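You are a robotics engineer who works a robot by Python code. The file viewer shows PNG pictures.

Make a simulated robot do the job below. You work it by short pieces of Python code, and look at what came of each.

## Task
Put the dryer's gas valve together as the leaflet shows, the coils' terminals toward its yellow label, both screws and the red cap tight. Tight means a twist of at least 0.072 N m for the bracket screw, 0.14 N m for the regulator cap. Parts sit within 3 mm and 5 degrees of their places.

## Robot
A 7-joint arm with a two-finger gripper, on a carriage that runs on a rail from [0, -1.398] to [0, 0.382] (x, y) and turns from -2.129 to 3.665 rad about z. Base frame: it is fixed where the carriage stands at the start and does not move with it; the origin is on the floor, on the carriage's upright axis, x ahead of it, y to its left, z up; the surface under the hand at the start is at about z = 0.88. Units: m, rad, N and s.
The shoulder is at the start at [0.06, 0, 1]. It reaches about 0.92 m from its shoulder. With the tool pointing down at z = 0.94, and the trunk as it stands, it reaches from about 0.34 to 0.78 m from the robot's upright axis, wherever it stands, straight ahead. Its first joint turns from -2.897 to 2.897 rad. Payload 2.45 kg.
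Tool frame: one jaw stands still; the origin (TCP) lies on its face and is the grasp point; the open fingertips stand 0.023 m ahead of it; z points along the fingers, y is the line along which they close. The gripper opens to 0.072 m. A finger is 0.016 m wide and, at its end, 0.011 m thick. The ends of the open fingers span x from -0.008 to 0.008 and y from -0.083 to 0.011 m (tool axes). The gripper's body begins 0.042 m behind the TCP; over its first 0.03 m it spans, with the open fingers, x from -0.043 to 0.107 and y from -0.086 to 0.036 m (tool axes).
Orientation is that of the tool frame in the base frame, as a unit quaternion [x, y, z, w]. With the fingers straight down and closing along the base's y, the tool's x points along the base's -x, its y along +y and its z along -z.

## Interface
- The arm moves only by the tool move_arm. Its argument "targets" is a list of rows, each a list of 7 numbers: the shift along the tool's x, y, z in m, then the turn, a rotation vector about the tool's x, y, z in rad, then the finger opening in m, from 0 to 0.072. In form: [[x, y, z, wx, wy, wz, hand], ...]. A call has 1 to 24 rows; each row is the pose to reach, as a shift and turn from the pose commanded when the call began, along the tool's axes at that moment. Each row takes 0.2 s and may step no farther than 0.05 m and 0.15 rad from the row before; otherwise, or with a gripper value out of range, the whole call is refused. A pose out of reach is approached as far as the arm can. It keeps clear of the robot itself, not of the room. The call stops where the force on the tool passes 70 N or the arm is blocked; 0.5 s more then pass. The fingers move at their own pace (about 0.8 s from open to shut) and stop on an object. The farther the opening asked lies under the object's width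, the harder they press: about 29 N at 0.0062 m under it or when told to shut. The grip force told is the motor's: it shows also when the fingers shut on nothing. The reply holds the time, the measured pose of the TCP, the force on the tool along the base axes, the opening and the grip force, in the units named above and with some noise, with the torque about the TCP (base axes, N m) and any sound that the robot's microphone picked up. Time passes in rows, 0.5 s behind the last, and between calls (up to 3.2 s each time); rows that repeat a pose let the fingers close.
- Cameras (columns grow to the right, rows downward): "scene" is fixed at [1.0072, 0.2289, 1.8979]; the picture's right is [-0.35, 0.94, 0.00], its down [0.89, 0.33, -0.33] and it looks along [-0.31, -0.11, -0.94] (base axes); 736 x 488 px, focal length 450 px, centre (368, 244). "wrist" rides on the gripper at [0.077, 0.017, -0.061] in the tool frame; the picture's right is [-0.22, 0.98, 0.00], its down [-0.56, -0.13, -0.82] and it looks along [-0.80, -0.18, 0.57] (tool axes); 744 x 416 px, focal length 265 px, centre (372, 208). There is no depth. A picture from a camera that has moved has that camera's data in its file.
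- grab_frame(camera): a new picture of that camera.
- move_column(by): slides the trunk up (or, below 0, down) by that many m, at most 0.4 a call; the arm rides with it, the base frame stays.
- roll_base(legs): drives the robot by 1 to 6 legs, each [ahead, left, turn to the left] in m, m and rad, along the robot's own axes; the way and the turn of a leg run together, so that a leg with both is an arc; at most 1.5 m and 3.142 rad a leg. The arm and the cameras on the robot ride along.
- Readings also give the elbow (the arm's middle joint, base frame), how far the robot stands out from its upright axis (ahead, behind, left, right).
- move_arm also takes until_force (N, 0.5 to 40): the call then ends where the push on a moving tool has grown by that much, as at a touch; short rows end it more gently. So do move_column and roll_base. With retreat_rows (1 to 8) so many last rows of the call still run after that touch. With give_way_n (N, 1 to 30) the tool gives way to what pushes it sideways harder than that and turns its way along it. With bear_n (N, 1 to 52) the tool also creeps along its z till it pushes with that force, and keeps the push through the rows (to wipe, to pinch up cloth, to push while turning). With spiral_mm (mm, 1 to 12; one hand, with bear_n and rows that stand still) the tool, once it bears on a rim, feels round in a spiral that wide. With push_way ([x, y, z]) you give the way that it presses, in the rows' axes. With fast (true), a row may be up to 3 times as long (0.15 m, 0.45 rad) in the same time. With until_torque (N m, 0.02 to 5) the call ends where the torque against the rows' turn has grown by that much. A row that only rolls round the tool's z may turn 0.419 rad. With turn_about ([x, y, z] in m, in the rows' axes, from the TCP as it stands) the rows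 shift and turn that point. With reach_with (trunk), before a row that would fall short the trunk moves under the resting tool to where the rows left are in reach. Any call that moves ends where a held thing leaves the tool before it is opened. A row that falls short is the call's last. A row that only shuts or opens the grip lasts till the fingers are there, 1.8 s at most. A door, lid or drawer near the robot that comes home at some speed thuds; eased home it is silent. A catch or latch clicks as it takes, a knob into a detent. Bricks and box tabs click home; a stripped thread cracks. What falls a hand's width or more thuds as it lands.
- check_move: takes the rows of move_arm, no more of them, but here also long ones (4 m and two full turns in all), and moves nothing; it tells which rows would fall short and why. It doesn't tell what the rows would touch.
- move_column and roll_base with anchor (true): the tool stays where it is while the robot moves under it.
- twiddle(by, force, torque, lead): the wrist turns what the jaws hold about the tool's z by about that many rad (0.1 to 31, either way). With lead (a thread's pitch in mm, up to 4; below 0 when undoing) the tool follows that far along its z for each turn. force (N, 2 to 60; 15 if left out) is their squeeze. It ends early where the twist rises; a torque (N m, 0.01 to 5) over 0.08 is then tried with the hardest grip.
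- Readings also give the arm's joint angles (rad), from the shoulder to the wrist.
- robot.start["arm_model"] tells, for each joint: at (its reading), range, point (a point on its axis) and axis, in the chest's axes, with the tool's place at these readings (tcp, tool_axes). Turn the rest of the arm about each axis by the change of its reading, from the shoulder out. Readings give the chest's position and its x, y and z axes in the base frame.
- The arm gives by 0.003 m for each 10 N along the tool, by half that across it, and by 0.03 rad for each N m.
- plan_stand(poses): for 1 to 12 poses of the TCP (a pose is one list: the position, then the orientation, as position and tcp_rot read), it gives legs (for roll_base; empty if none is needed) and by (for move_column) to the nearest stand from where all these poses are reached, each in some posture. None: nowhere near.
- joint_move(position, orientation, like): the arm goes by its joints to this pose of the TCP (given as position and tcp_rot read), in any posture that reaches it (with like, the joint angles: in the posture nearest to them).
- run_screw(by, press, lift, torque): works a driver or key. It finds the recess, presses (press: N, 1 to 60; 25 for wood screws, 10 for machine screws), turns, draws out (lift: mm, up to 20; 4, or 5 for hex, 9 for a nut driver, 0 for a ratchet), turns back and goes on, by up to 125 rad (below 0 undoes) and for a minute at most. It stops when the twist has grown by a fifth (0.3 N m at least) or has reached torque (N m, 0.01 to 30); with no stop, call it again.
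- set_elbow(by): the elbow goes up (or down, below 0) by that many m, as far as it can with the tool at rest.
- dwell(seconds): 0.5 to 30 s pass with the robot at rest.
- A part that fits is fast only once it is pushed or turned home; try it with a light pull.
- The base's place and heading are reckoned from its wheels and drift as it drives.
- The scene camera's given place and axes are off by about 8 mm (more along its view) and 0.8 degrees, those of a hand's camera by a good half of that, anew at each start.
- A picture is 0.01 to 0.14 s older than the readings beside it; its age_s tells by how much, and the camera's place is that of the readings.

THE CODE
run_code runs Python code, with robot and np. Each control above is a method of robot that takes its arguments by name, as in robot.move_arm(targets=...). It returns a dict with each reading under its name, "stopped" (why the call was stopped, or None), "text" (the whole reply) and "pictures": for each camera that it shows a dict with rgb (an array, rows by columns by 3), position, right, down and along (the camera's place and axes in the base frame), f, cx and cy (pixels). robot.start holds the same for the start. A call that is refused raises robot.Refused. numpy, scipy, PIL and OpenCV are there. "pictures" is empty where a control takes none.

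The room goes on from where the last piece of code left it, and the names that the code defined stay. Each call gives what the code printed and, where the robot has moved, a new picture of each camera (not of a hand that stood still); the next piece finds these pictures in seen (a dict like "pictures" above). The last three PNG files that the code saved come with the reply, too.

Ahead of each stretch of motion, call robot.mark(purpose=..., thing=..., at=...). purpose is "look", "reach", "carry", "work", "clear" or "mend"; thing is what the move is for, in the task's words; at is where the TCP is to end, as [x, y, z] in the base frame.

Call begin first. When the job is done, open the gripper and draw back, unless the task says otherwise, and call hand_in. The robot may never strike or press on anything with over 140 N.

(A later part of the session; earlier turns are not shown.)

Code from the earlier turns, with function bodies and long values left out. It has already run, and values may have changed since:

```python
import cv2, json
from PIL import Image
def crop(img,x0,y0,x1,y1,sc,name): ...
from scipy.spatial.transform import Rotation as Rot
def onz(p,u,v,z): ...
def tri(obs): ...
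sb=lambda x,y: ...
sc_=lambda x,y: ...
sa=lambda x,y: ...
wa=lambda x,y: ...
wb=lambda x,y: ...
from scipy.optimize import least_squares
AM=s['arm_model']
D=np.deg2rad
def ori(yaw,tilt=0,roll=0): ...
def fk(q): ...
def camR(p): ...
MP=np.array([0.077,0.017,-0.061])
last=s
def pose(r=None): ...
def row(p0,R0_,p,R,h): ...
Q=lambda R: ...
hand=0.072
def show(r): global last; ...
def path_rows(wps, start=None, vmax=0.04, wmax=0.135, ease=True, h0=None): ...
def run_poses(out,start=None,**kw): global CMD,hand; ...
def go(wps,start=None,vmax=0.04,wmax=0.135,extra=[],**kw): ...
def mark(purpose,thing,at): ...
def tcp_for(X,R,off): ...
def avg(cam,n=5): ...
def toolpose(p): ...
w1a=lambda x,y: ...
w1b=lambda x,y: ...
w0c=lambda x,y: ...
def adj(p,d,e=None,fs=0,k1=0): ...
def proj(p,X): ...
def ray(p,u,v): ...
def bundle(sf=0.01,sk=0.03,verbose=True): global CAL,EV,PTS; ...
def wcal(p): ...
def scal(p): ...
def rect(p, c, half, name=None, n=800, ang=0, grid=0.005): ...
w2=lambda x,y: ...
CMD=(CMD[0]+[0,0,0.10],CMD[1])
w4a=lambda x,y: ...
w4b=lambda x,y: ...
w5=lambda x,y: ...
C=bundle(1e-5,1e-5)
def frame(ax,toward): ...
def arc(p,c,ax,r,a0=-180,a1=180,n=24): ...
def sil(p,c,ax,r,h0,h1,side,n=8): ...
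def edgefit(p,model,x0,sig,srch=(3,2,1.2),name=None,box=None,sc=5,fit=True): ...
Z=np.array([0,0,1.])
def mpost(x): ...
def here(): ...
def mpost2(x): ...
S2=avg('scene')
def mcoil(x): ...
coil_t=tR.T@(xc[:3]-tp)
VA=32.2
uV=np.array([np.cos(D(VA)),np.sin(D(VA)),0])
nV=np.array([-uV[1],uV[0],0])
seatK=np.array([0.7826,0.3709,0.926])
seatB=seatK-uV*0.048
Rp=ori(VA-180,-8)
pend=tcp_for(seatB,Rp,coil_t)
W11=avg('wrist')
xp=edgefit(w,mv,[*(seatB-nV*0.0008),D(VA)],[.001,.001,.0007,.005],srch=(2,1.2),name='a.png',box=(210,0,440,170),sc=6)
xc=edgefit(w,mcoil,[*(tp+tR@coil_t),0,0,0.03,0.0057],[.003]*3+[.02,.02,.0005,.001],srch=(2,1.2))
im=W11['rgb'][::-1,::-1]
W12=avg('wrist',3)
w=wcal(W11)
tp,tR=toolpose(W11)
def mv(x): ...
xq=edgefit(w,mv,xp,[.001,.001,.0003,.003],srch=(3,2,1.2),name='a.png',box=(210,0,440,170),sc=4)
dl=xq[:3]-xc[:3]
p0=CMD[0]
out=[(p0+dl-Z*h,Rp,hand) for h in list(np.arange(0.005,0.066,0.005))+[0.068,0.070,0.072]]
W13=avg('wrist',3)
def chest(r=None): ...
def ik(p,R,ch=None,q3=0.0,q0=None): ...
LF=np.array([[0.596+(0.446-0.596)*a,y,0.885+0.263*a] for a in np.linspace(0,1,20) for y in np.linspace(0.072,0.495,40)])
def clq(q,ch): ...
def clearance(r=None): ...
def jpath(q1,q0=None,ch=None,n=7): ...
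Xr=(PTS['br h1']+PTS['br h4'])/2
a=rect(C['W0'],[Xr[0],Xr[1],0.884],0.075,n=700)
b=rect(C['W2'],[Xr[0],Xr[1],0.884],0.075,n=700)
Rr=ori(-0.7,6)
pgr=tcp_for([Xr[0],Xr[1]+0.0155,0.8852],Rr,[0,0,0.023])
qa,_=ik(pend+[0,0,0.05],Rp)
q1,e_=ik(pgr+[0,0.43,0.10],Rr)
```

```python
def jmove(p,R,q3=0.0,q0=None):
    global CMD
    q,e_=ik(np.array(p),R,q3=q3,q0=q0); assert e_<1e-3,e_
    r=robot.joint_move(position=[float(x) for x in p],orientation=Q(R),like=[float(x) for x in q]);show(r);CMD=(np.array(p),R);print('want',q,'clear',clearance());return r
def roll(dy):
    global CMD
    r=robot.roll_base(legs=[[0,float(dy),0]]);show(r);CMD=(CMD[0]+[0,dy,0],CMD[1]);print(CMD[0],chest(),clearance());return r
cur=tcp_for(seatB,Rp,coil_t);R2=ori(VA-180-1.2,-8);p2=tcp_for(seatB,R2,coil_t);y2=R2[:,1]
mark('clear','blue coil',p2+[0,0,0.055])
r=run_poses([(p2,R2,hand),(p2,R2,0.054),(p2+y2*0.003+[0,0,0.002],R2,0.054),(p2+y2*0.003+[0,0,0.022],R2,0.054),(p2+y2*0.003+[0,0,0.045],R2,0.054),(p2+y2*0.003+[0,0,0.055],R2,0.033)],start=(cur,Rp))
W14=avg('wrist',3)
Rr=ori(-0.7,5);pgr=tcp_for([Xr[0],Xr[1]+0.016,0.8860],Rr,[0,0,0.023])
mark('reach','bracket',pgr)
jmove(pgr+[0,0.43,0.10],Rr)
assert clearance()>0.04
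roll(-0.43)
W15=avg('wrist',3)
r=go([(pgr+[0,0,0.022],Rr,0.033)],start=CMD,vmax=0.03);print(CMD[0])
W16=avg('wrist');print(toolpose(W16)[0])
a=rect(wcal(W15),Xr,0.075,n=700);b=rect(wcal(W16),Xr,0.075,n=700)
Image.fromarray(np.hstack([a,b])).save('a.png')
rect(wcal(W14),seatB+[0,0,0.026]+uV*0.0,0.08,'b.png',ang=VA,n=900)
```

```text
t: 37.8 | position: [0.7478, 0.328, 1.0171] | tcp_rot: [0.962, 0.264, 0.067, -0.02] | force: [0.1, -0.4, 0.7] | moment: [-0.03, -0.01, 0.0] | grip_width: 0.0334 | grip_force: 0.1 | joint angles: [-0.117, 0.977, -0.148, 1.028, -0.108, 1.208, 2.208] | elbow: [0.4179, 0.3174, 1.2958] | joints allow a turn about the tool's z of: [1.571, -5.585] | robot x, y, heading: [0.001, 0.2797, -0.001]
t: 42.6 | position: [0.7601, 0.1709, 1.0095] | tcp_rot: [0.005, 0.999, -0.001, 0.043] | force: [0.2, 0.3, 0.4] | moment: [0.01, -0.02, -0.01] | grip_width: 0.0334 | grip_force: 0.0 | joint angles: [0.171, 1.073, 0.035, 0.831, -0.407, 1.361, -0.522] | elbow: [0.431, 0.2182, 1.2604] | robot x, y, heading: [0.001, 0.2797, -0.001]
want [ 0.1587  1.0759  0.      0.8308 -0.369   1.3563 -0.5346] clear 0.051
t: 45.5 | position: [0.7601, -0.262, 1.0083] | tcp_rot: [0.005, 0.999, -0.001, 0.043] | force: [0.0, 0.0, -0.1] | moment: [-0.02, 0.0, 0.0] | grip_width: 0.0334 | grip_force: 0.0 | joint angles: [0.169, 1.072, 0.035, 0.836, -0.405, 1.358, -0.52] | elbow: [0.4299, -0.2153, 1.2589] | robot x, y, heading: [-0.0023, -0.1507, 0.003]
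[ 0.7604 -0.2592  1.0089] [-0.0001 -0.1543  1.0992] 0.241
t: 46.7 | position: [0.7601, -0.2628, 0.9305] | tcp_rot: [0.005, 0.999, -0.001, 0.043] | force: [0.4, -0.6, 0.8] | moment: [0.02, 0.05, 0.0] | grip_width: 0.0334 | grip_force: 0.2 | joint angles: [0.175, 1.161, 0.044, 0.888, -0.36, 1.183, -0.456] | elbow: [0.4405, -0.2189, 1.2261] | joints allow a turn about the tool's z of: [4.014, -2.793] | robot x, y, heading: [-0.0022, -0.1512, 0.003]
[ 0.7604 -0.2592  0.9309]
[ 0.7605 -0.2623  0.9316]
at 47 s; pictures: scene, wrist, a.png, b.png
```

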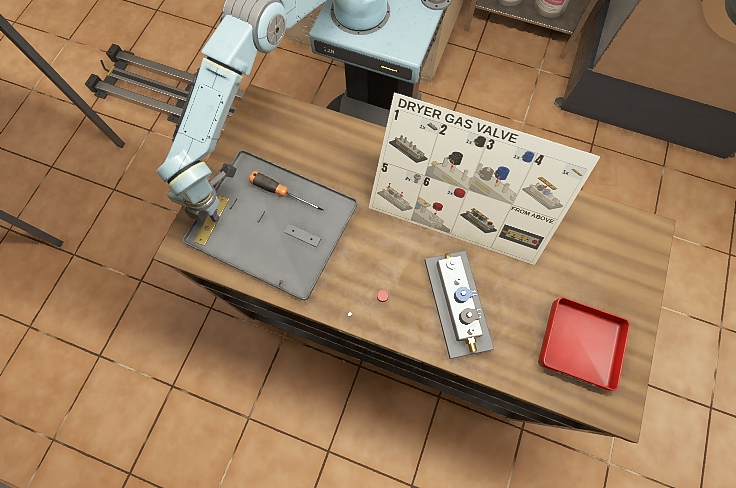

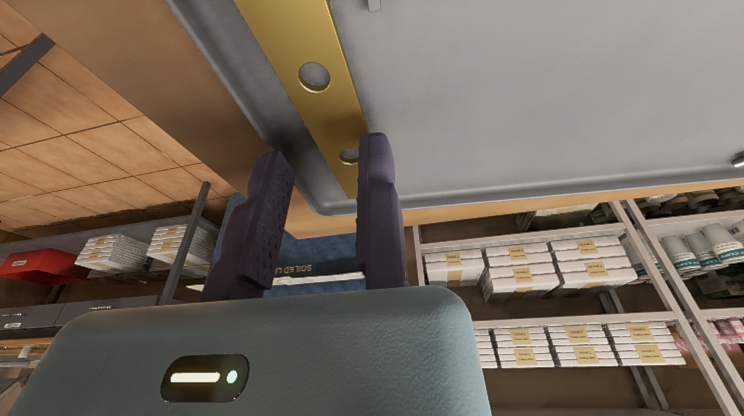

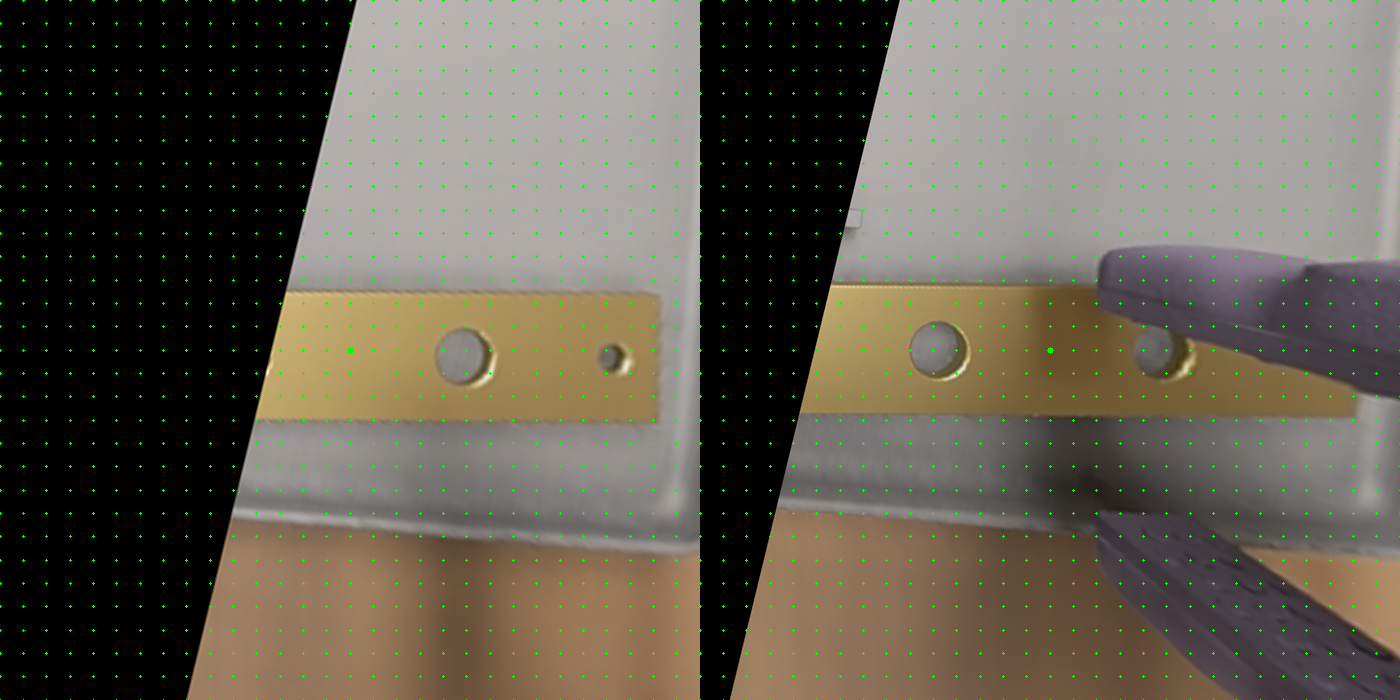

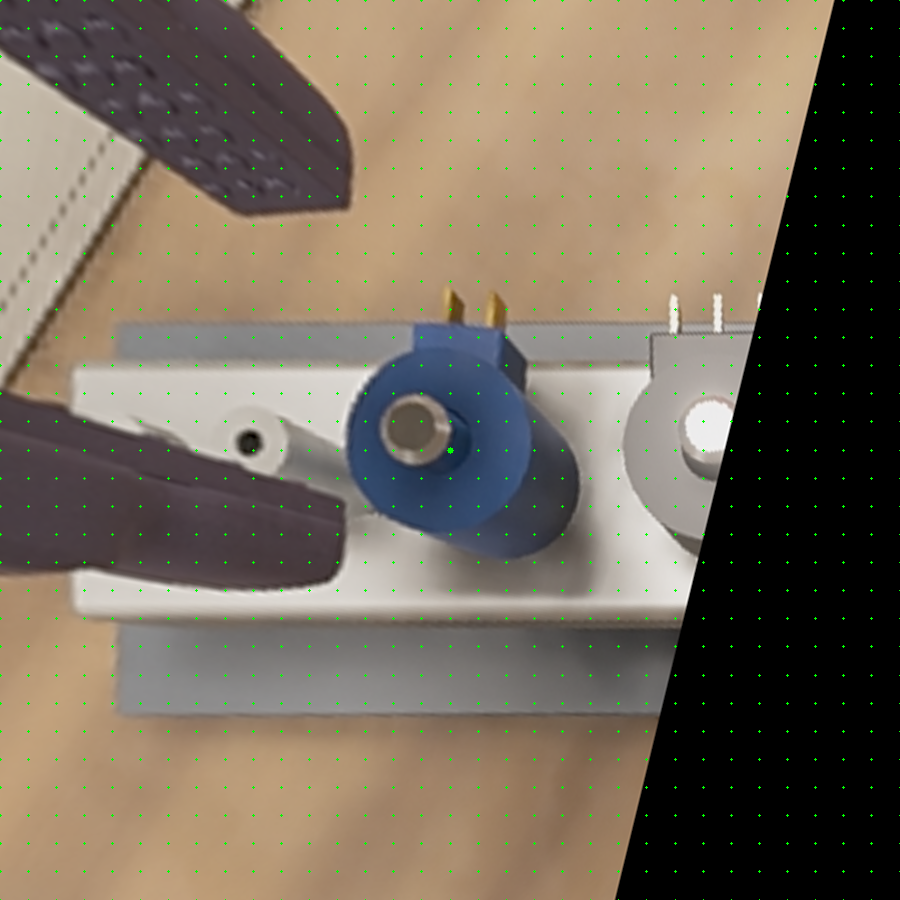

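```python
def line(a,b,n=10): return np.linspace(a,b,n)
def blockmodel(w,hw):
    def m(x):
        c=x[:3];e=np.array([np.cos(x[3]),np.sin(x[3]),0]);t=np.array([e[1],-e[0],0]);b=c-Z*x[4]
        return [line(b+e*x[5]-t*(hw-.001),b+e*x[5]+t*(hw-.001),16),line(b+e*0.0175-t*hw,b+e*0.021-t*hw,6),line(b+e*0.016+t*hw,b+e*0.021+t*hw,6),arc(w,c,Z,0.016,-200,40,30)]
    return m
for Wx,nm in ((W13,'a.png'),(W14,'b.png')):
    w=wcal(Wx);x=edgefit(w,blockmodel(w,0.0075),[*(seatB+Z*0.03),D(VA+90-1),0.004,0.022],[.002,.002,.001,.1,.0002,.0005],name=nm);print(np.rad2deg(x[3])-90-VA)
CMD=(CMD[0]+[0,-0.0031,0],CMD[1]);Rr2=ori(-0.5,5)
mark('reach','bracket',pgr)
r=run_poses([(pgr+Z*h,Rr2,0.033) for h in (0.017,0.012,0.008,0.005,0.003,0.0015,0,-0.001,-0.002,-0.003)],start=CMD,until_force=3);print(pgr)
W17=avg('wrist',3);crop(W17['rgb'],220,50,420,200,6,'c.png')
```

```text
fit [0.7416 0.3435 0.955  2.052  0.0025 0.0236] rms px 0.34 used 0.79
-4.629307695359827
fit [0.7416 0.3457 0.9559 2.0659 0.0039 0.0218] rms px 0.25 used 0.97
-3.83292041098548
t: 49.4 | position: [0.7598, -0.2596, 0.9076] | tcp_rot: [0.005, 0.999, -0.001, 0.043] | force: [-0.2, 0.2, 1.4] | moment: [-0.03, 0.01, 0.0] | grip_width: 0.0334 | grip_force: 0.0 | joint angles: [0.171, 1.192, 0.045, 0.89, -0.349, 1.141, -0.436] | elbow: [0.446, -0.2195, 1.2147] | joints allow a turn about the tool's z of: [4.014, -2.793] | robot x, y, heading: [-0.0022, -0.1512, 0.003] | stopped in row 10: the force on the tool changed by as much as was asked; the commanded pose now lies on the row's line, as far along as the tool got
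STOPPED stopped in row 10: the force on the tool changed by as much as was asked; the commanded pose now lies on the row's line, as far along as the tool got
[ 0.7604 -0.2592  0.9089]
at 49 s; pictures: scene, wrist, a.png, b.png, c.png
```

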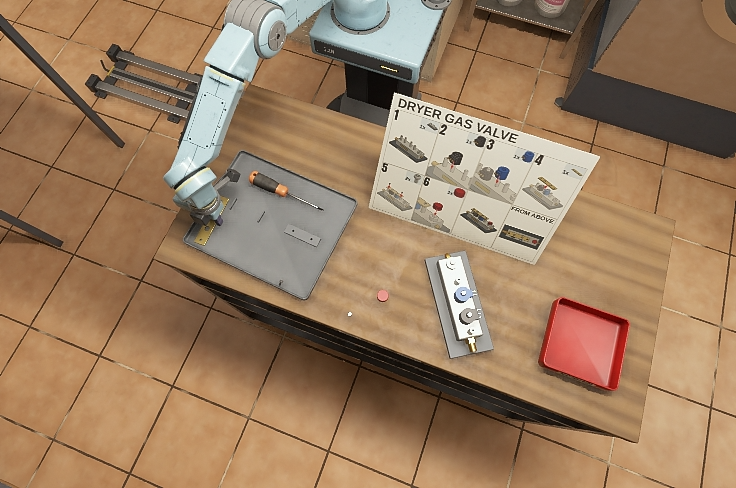

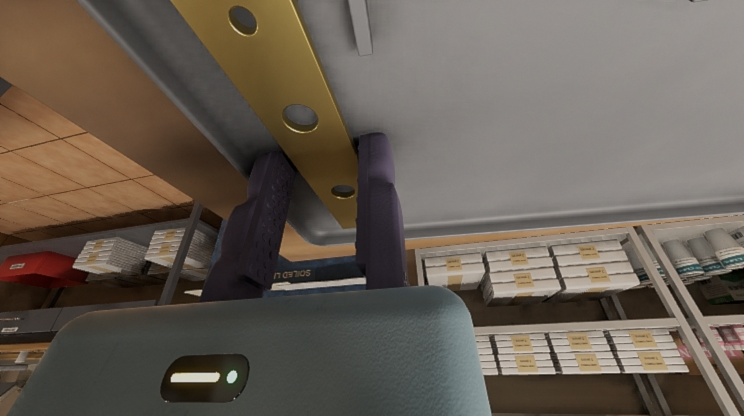

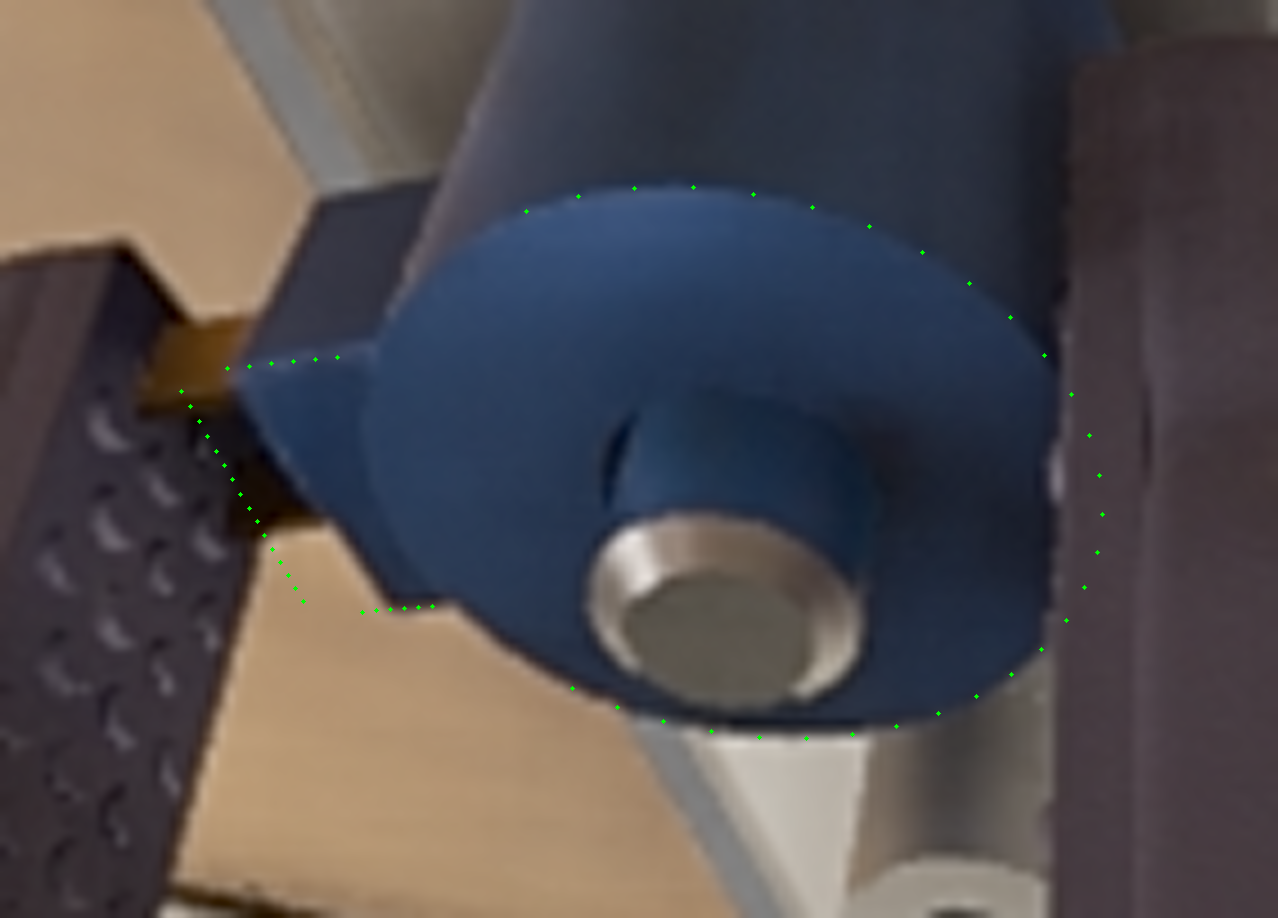

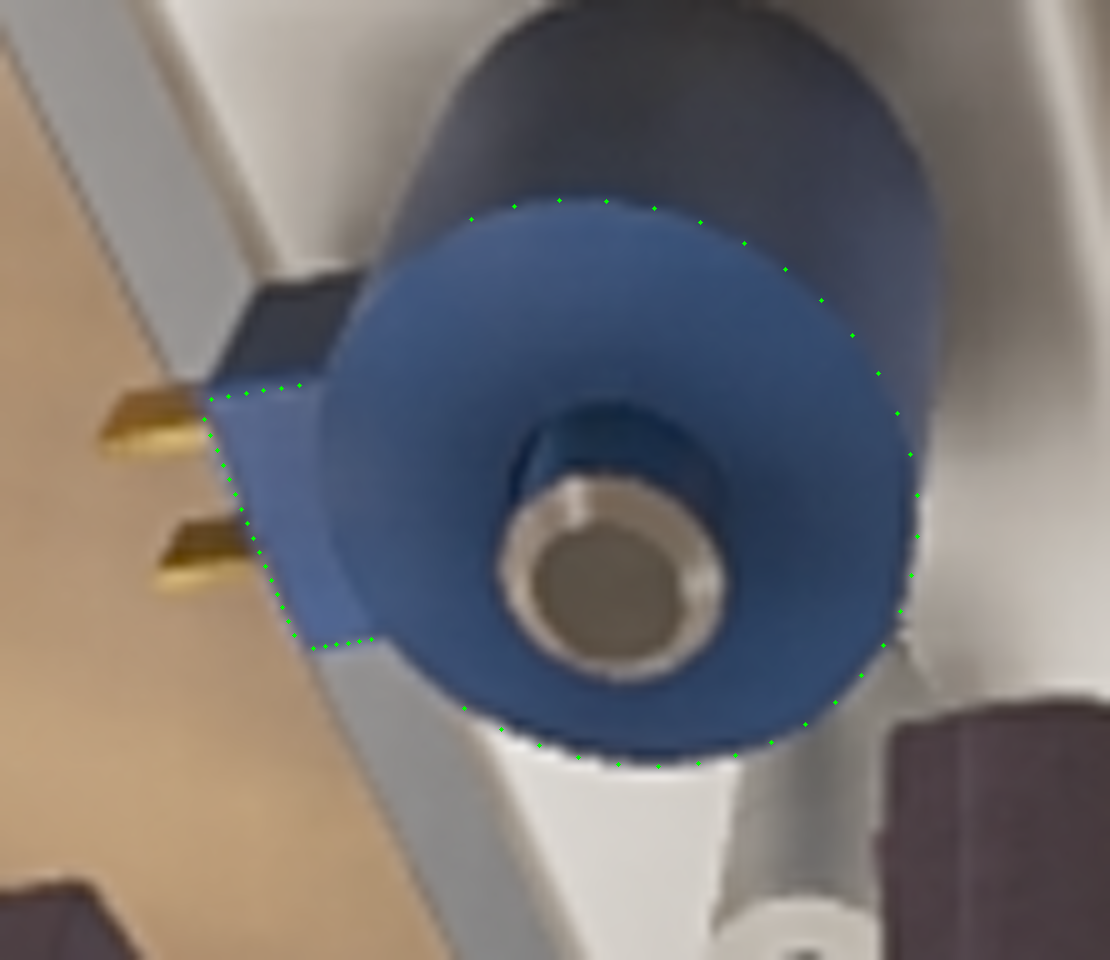

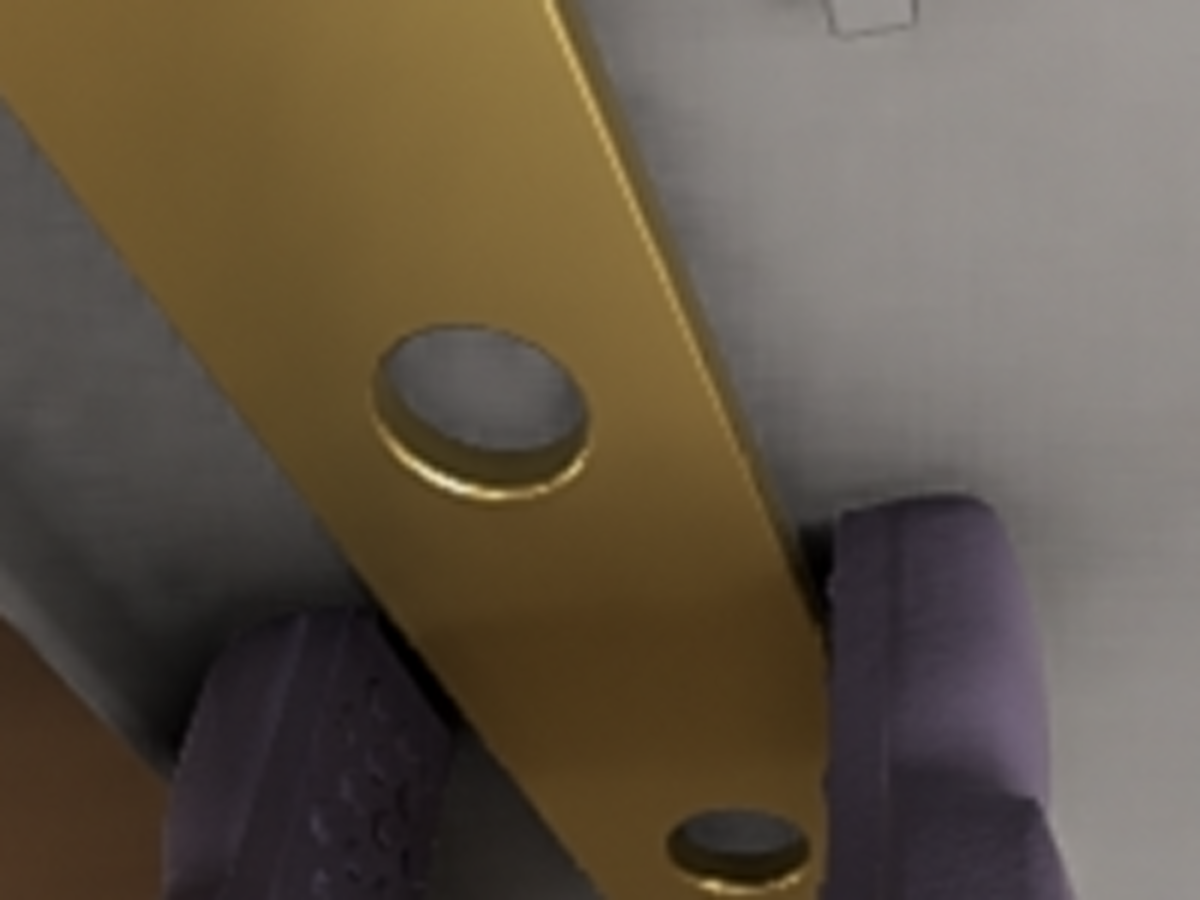

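```python
pc=np.array([0.7604,-0.2592,0.9076]);p2=pc+[0,-0.001,0.0003]
mark('reach','bracket',p2)
r=run_poses([(p2,Rr2,0.033),(p2,Rr2,0.0225)],start=(pc,Rr2))
assert 0.025<r['grip_width']<0.030
W18=avg('wrist',3)
ctr=(seatK+seatB)/2;Rq=ori(VA,5);pend=tcp_for([ctr[0],ctr[1],0.9565],Rq,[0,-0.014,0.0235])
mark('carry','bracket',pend)
r=go([(p2+[0,0,0.035],Rr2,hand),(pend+[0,-0.47,0.045],Rq,hand)],start=CMD,vmax=0.035)
print([clq(last['joint angles'],chest()+[0,y,0]) for y in (0.1,0.2,0.3,0.47)])
W19=avg('wrist',3)
a=cv2.resize(W18['rgb'][0:260,160:420],None,fx=3,fy=3,interpolation=cv2.INTER_CUBIC);b=cv2.resize(W19['rgb'][0:260,160:420],None,fx=3,fy=3,interpolation=cv2.INTER_CUBIC)
Image.fromarray(np.clip(np.hstack([a,b]),0,255).astype(np.uint8)).save('a.png')
```

```text
t: 50.2 | position: [0.761, -0.2605, 0.9076] | tcp_rot: [0.005, 0.999, -0.001, 0.043] | force: [-0.2, -0.1, 0.1] | moment: [0.0, 0.0, -0.03] | grip_width: 0.0273 | grip_force: 22.5 | joint angles: [0.173, 1.194, 0.045, 0.887, -0.349, 1.145, -0.438] | elbow: [0.4454, -0.22, 1.2141] | joints allow a turn about the tool's z of: [4.014, -2.793] | robot x, y, heading: [-0.0022, -0.1512, 0.003]
t: 52.2 | position: [0.753, -0.1016, 1.0258] | tcp_rot: [-0.276, 0.96, 0.01, 0.041] | force: [-0.6, -0.3, -0.9] | moment: [0.0, 0.03, -0.05] | grip_width: 0.0273 | grip_force: 23.0 | joint angles: [-0.003, 1.012, 0.152, 0.923, -0.48, 1.342, -0.819] | elbow: [0.4247, -0.1451, 1.2843] | joints allow a turn about the tool's z of: [4.712, -2.269] | robot x, y, heading: [-0.0022, -0.1512, 0.003]
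[0.117, 0.071, 0.07, 0.07]
at 52 s; pictures: scene, wrist, a.png
```

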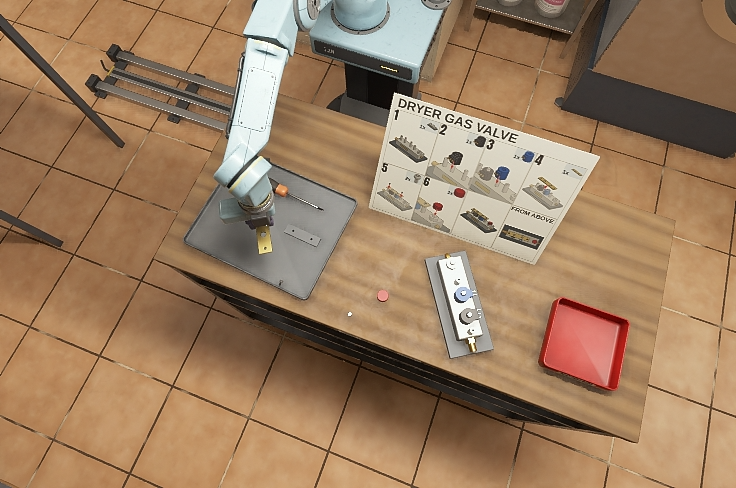

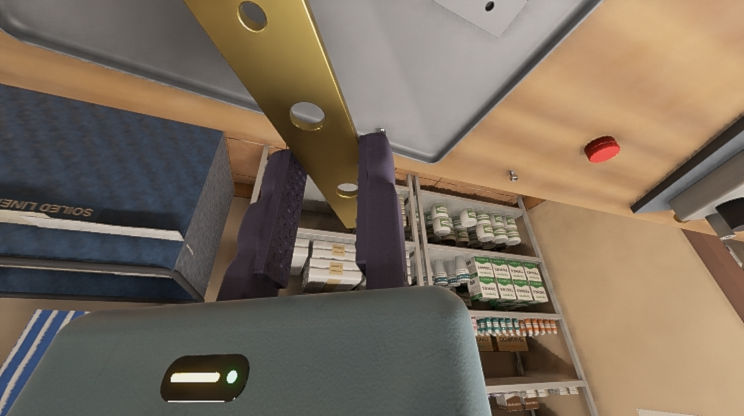

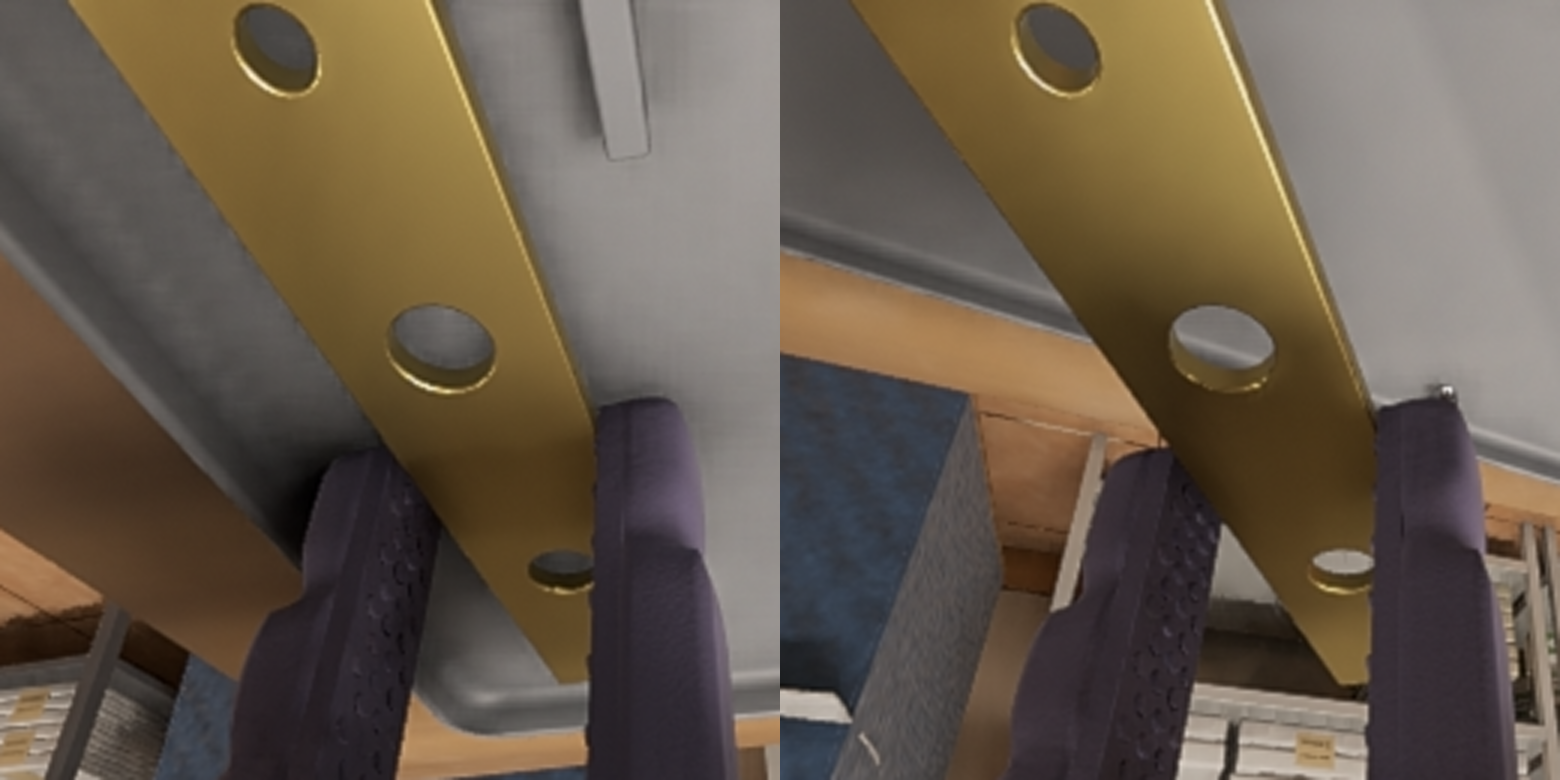

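```python
mark('carry','bracket',pend)
roll(0.47)
W20=avg('wrist');w=wcal(W20);tp,tR=toolpose(W20);print(tp,Q(tR),Q(Rq))
def brmodel(w):
    def m(x):
        c=x[:3];M=Rot.from_euler('ZYX',x[3:6]).as_matrix();u,n_,z=M.T
        return [arc(w,c-u*0.024,z,x[6],-80,80,14),arc(w,c-u*0.024-z*x[8],z,x[6],120,240,12),arc(w,c+u*0.024,z,x[6],-60,60,8),arc(w,c-u*0.056,z,x[7],-80,80,12),
                line(c-u*0.055-n_*0.014,c-u*0.012-n_*0.014,14),line(c+u*0.02-n_*0.014,c+u*0.06-n_*0.014,10),line(c-u*0.052+n_*0.014-z*x[8],c-u*0.012+n_*0.014-z*x[8],14),line(c+u*0.066-n_*0.013,c+u*0.066-n_*0.009,4)]
    return m
xb=edgefit(w,brmodel(w),[*(tp+tR@[0,-0.014,0.0205]),D(VA),0,0,0.006,0.003,0.003],[.002]*3+[.02]*3+[.0004]*3,srch=(4,2,1.2),name='a.png',box=(160,0,420,240),sc=5)
br_t=tR.T@(xb[:3]-tp);print(br_t)
```

```text
t: 55.1 | position: [0.7517, 0.3731, 1.0244] | tcp_rot: [-0.278, 0.96, 0.011, 0.041] | force: [0.6, 0.0, -0.4] | moment: [0.02, -0.02, 0.01] | grip_width: 0.0273 | grip_force: 22.4 | joint angles: [-0.003, 1.012, 0.152, 0.922, -0.48, 1.342, -0.819] | elbow: [0.4244, 0.3263, 1.2826] | robot x, y, heading: [0.0015, 0.319, 0.009]
[0.7531 0.3689 1.0249] [0.0007 0.3171 1.0999] 0.07
[0.7532 0.3737 1.025 ] [-0.2782957069038484, 0.9595049545886056, 0.010754384128208559, 0.04226209721284486] [-0.27705071120033004, 0.959864705294066, 0.012096295284480273, 0.04190859809773997]
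fit [ 0.7623  0.3632  1.0042  0.5663 -0.0042 -0.0054  0.0059  0.0033  0.0032] rms px 0.42 used 0.95
[-0.0003 -0.0137  0.0209]
at 55 s; pictures: scene, wrist, a.png
```

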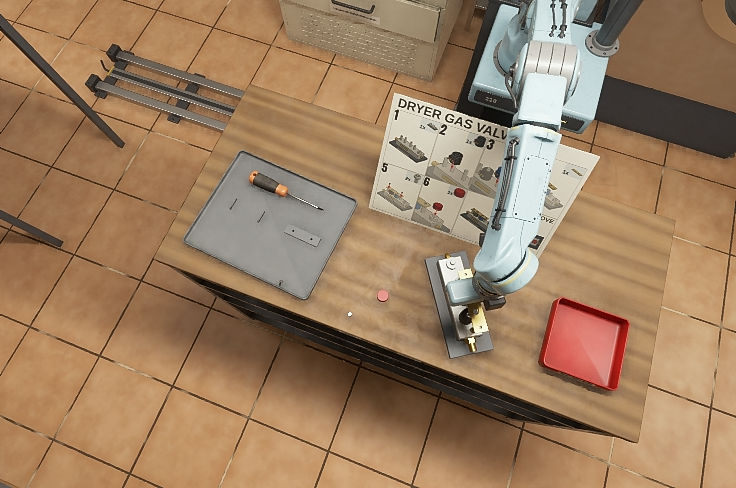

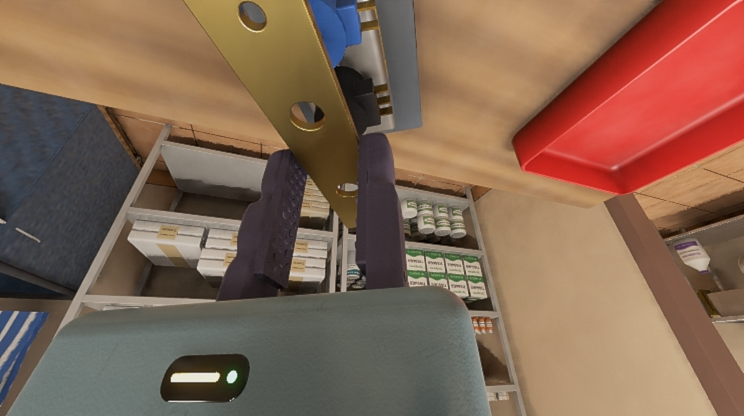

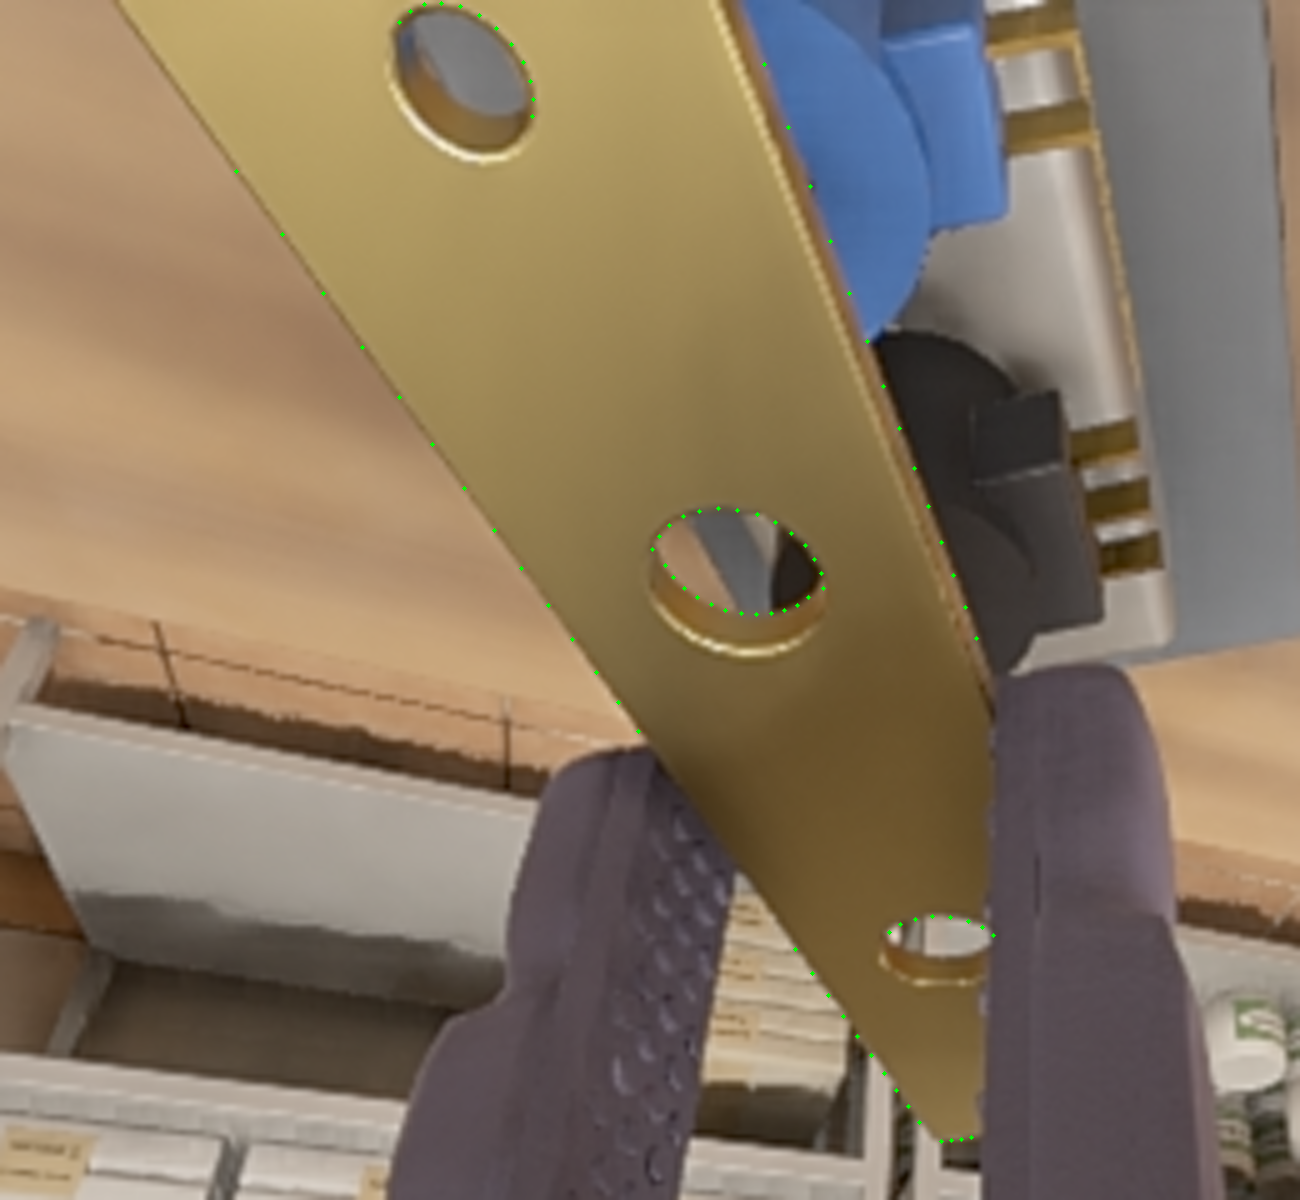

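```python
def coils_model(w):
    def m(x):
        c=x[:3];u=np.array([np.cos(x[3]),np.sin(x[3]),0]);n_=np.array([-u[1],u[0],0]);b=c-u*0.024;k=c+u*0.024
        return [arc(w,b+Z*0.03,Z,0.016,-140,-30,16),arc(w,k,Z,0.016,-55,-5,8),arc(w,k+Z*0.03,Z,0.016,-120,-40,10)]
    return m
x=edgefit(w,coils_model(w),[*ctr,D(VA)],[.001,.001,.0007,.003],name='b.png');print('d',x[:3]-xb[:3])
cur=(np.array([0.7526,0.3733,1.0248]),ori(VA+0.15,5))
pend=tcp_for(ctr+Z*0.033,Rq,br_t)
mark('carry','bracket',pend)
r=go([(pend+Z*0.013,Rq,hand)],start=cur,vmax=0.015);print(CMD[0],clearance())
W21=avg('wrist');w=wcal(W21);tp,tR=toolpose(W21);print(tp,Q(tR),Q(Rq))
def coils_model2(w):
    def m(x):
        c=x[:3];u=np.array([np.cos(x[3]),np.sin(x[3]),0]);n_=np.array([-u[1],u[0],0]);b=c-u*0.024;k=c+u*0.024
        return [arc(w,b+Z*0.03,Z,0.016,-115,-30,16),arc(w,b,Z,0.016,-55,-5,8),arc(w,k,Z,0.016,-55,-5,8)]
    return m
x=edgefit(w,coils_model2(w),[*ctr,D(VA)],[.001,.001,.0007,.003],name='a.png',box=(160,0,420,240),sc=5);print('d',x[:3]-(tp+tR@br_t))
```

```text
fit [0.7639 0.3589 0.9252 0.5335] rms px 0.24 used 0.76
d [ 0.0015 -0.0043 -0.079 ]
t: 56.3 | position: [0.7525, 0.369, 0.9918] | tcp_rot: [-0.278, 0.96, 0.011, 0.041] | force: [-0.7, 0.8, -0.2] | moment: [-0.03, 0.0, 0.0] | grip_width: 0.0273 | grip_force: 22.7 | joint angles: [0.007, 1.044, 0.155, 0.958, -0.459, 1.26, -0.792] | elbow: [0.4298, 0.3238, 1.2712] | joints allow a turn about the tool's z of: [4.712, -2.443] | robot x, y, heading: [0.0015, 0.3195, 0.009]
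[0.7532 0.3686 0.9928] 0.058
[0.7531 0.3694 0.9933] [-0.2779448512420337, 0.9595754851412989, 0.010427718127181766, 0.043044287408954225] [-0.27705071120033004, 0.959864705294066, 0.012096295284480273, 0.04190859809773997]
fit [0.764  0.3588 0.9261 0.5333] rms px 0.33 used 0.84
d [ 0.0017 -0.0001 -0.0465]
at 56 s; pictures: scene, wrist, b.png, a.png
```

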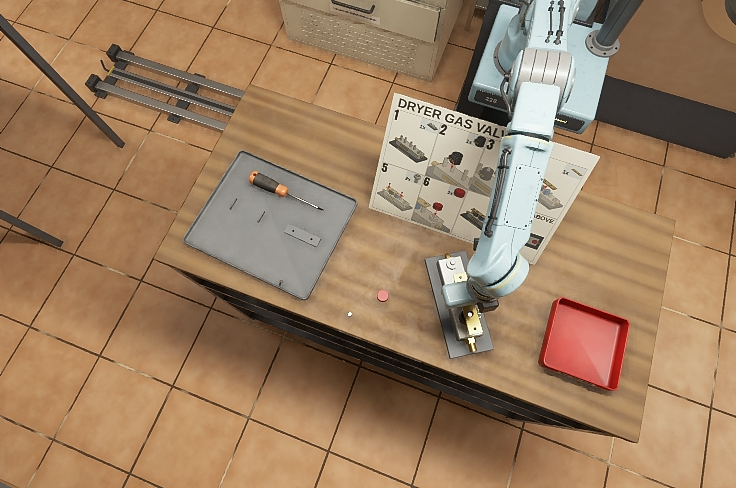

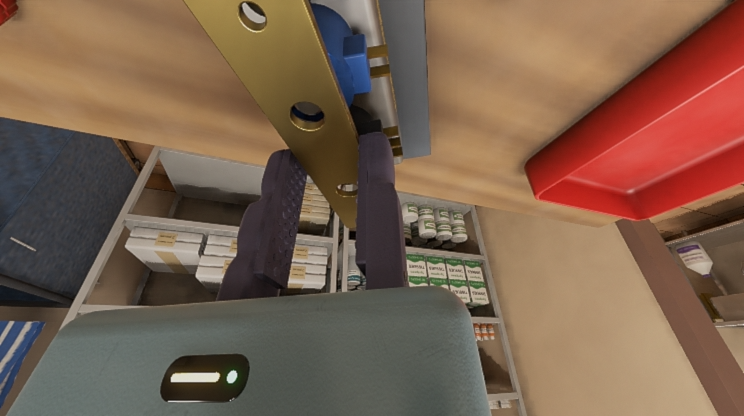

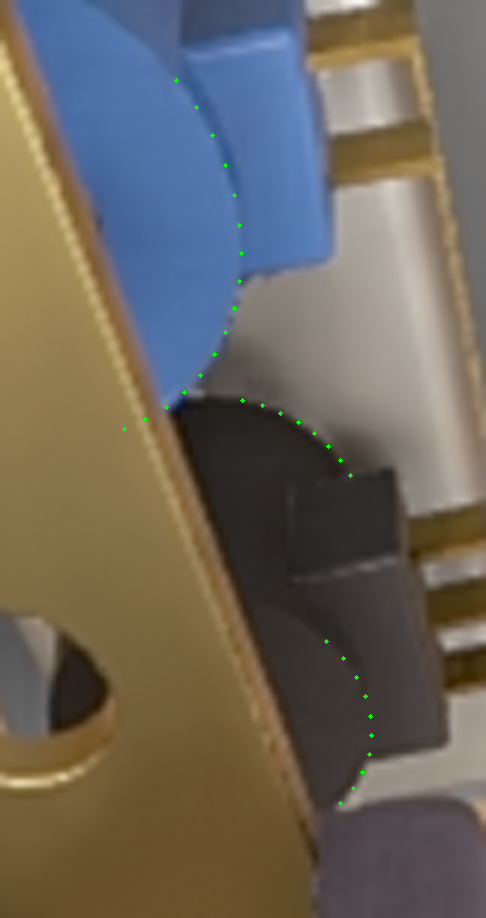

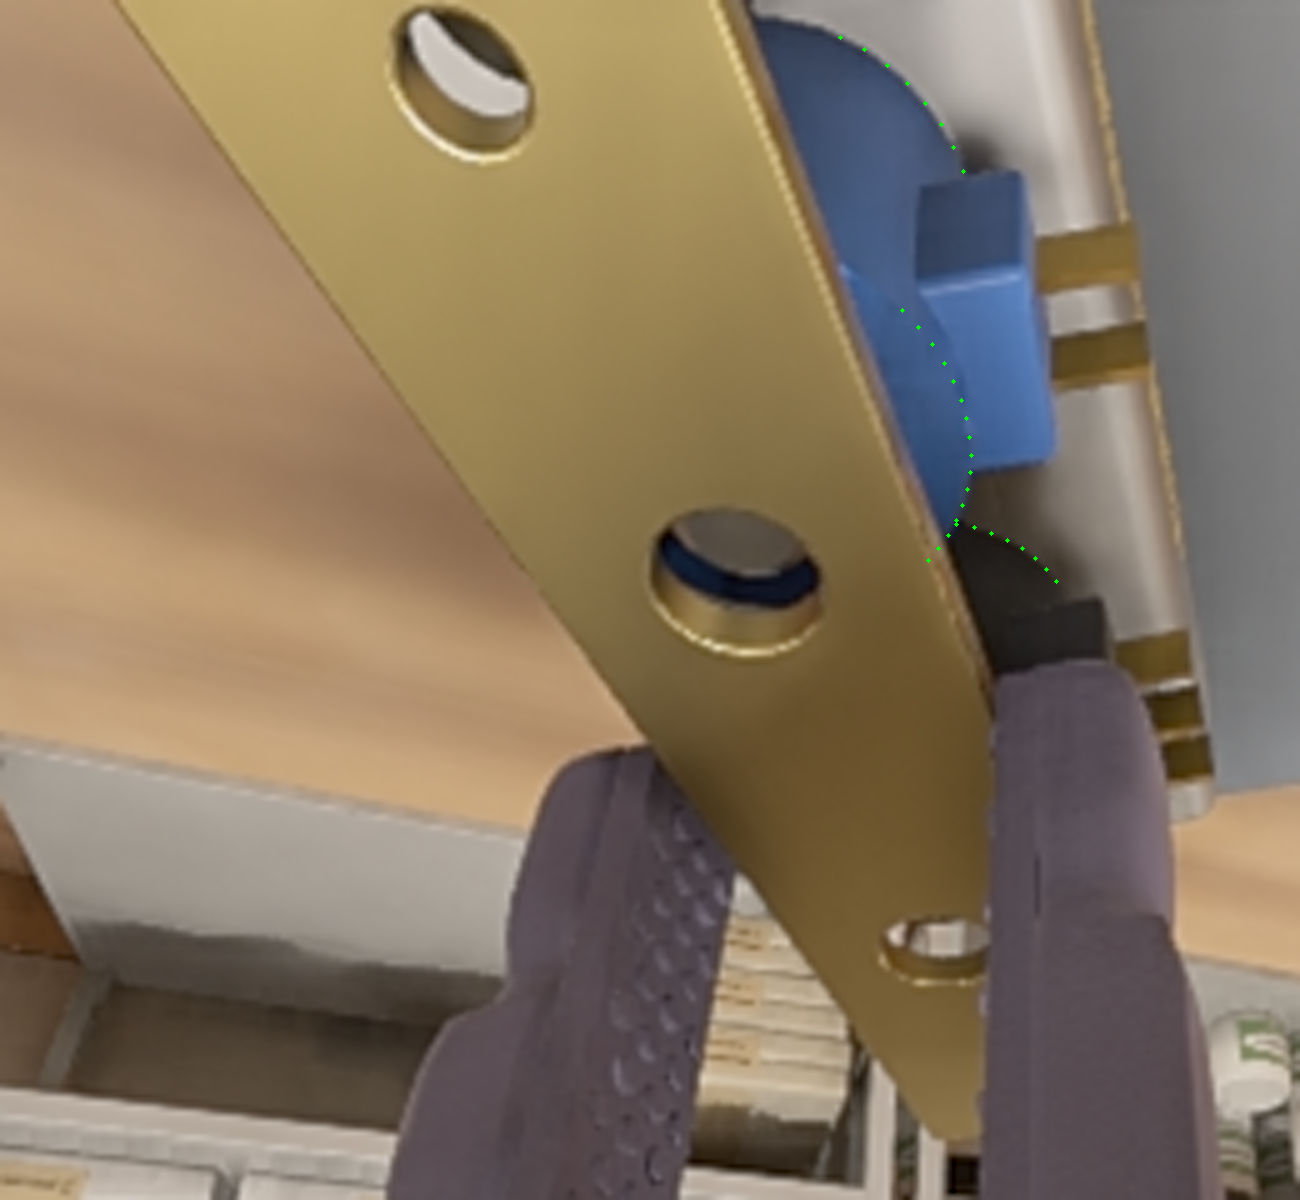

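```python
bc=tp+tR@br_t;print(bc)
def thru(x):
    c=x[:3];u=np.array([np.cos(x[3]),np.sin(x[3]),0]);b=c-u*0.024;s_=c-u*0.056;k=c+u*0.024
    return [arc(w,b+Z*0.0365,Z,0.0055,120,240,14),arc(w,s_+Z*0.03,Z,0.0065,160,200,8),arc(w,s_+Z*0.03,Z,0.0024,140,220,8),arc(w,b+Z*0.03,Z,0.016,-110,-30,10),arc(w,b,Z,0.016,-50,15,8)]
edgefit(w,thru,[bc[0],bc[1],0.926,D(VA)],[.001,.001,.0007,.003],name='a.png',box=(220,0,400,140),sc=7,fit=False)
rect(w,np.array([bc[0],bc[1],0.952])-uV*0.024,0.05,'b.png',ang=VA,n=1000)
```

```text
[0.7623 0.3589 0.9725]
at 56 s; pictures: a.png, b.png
```

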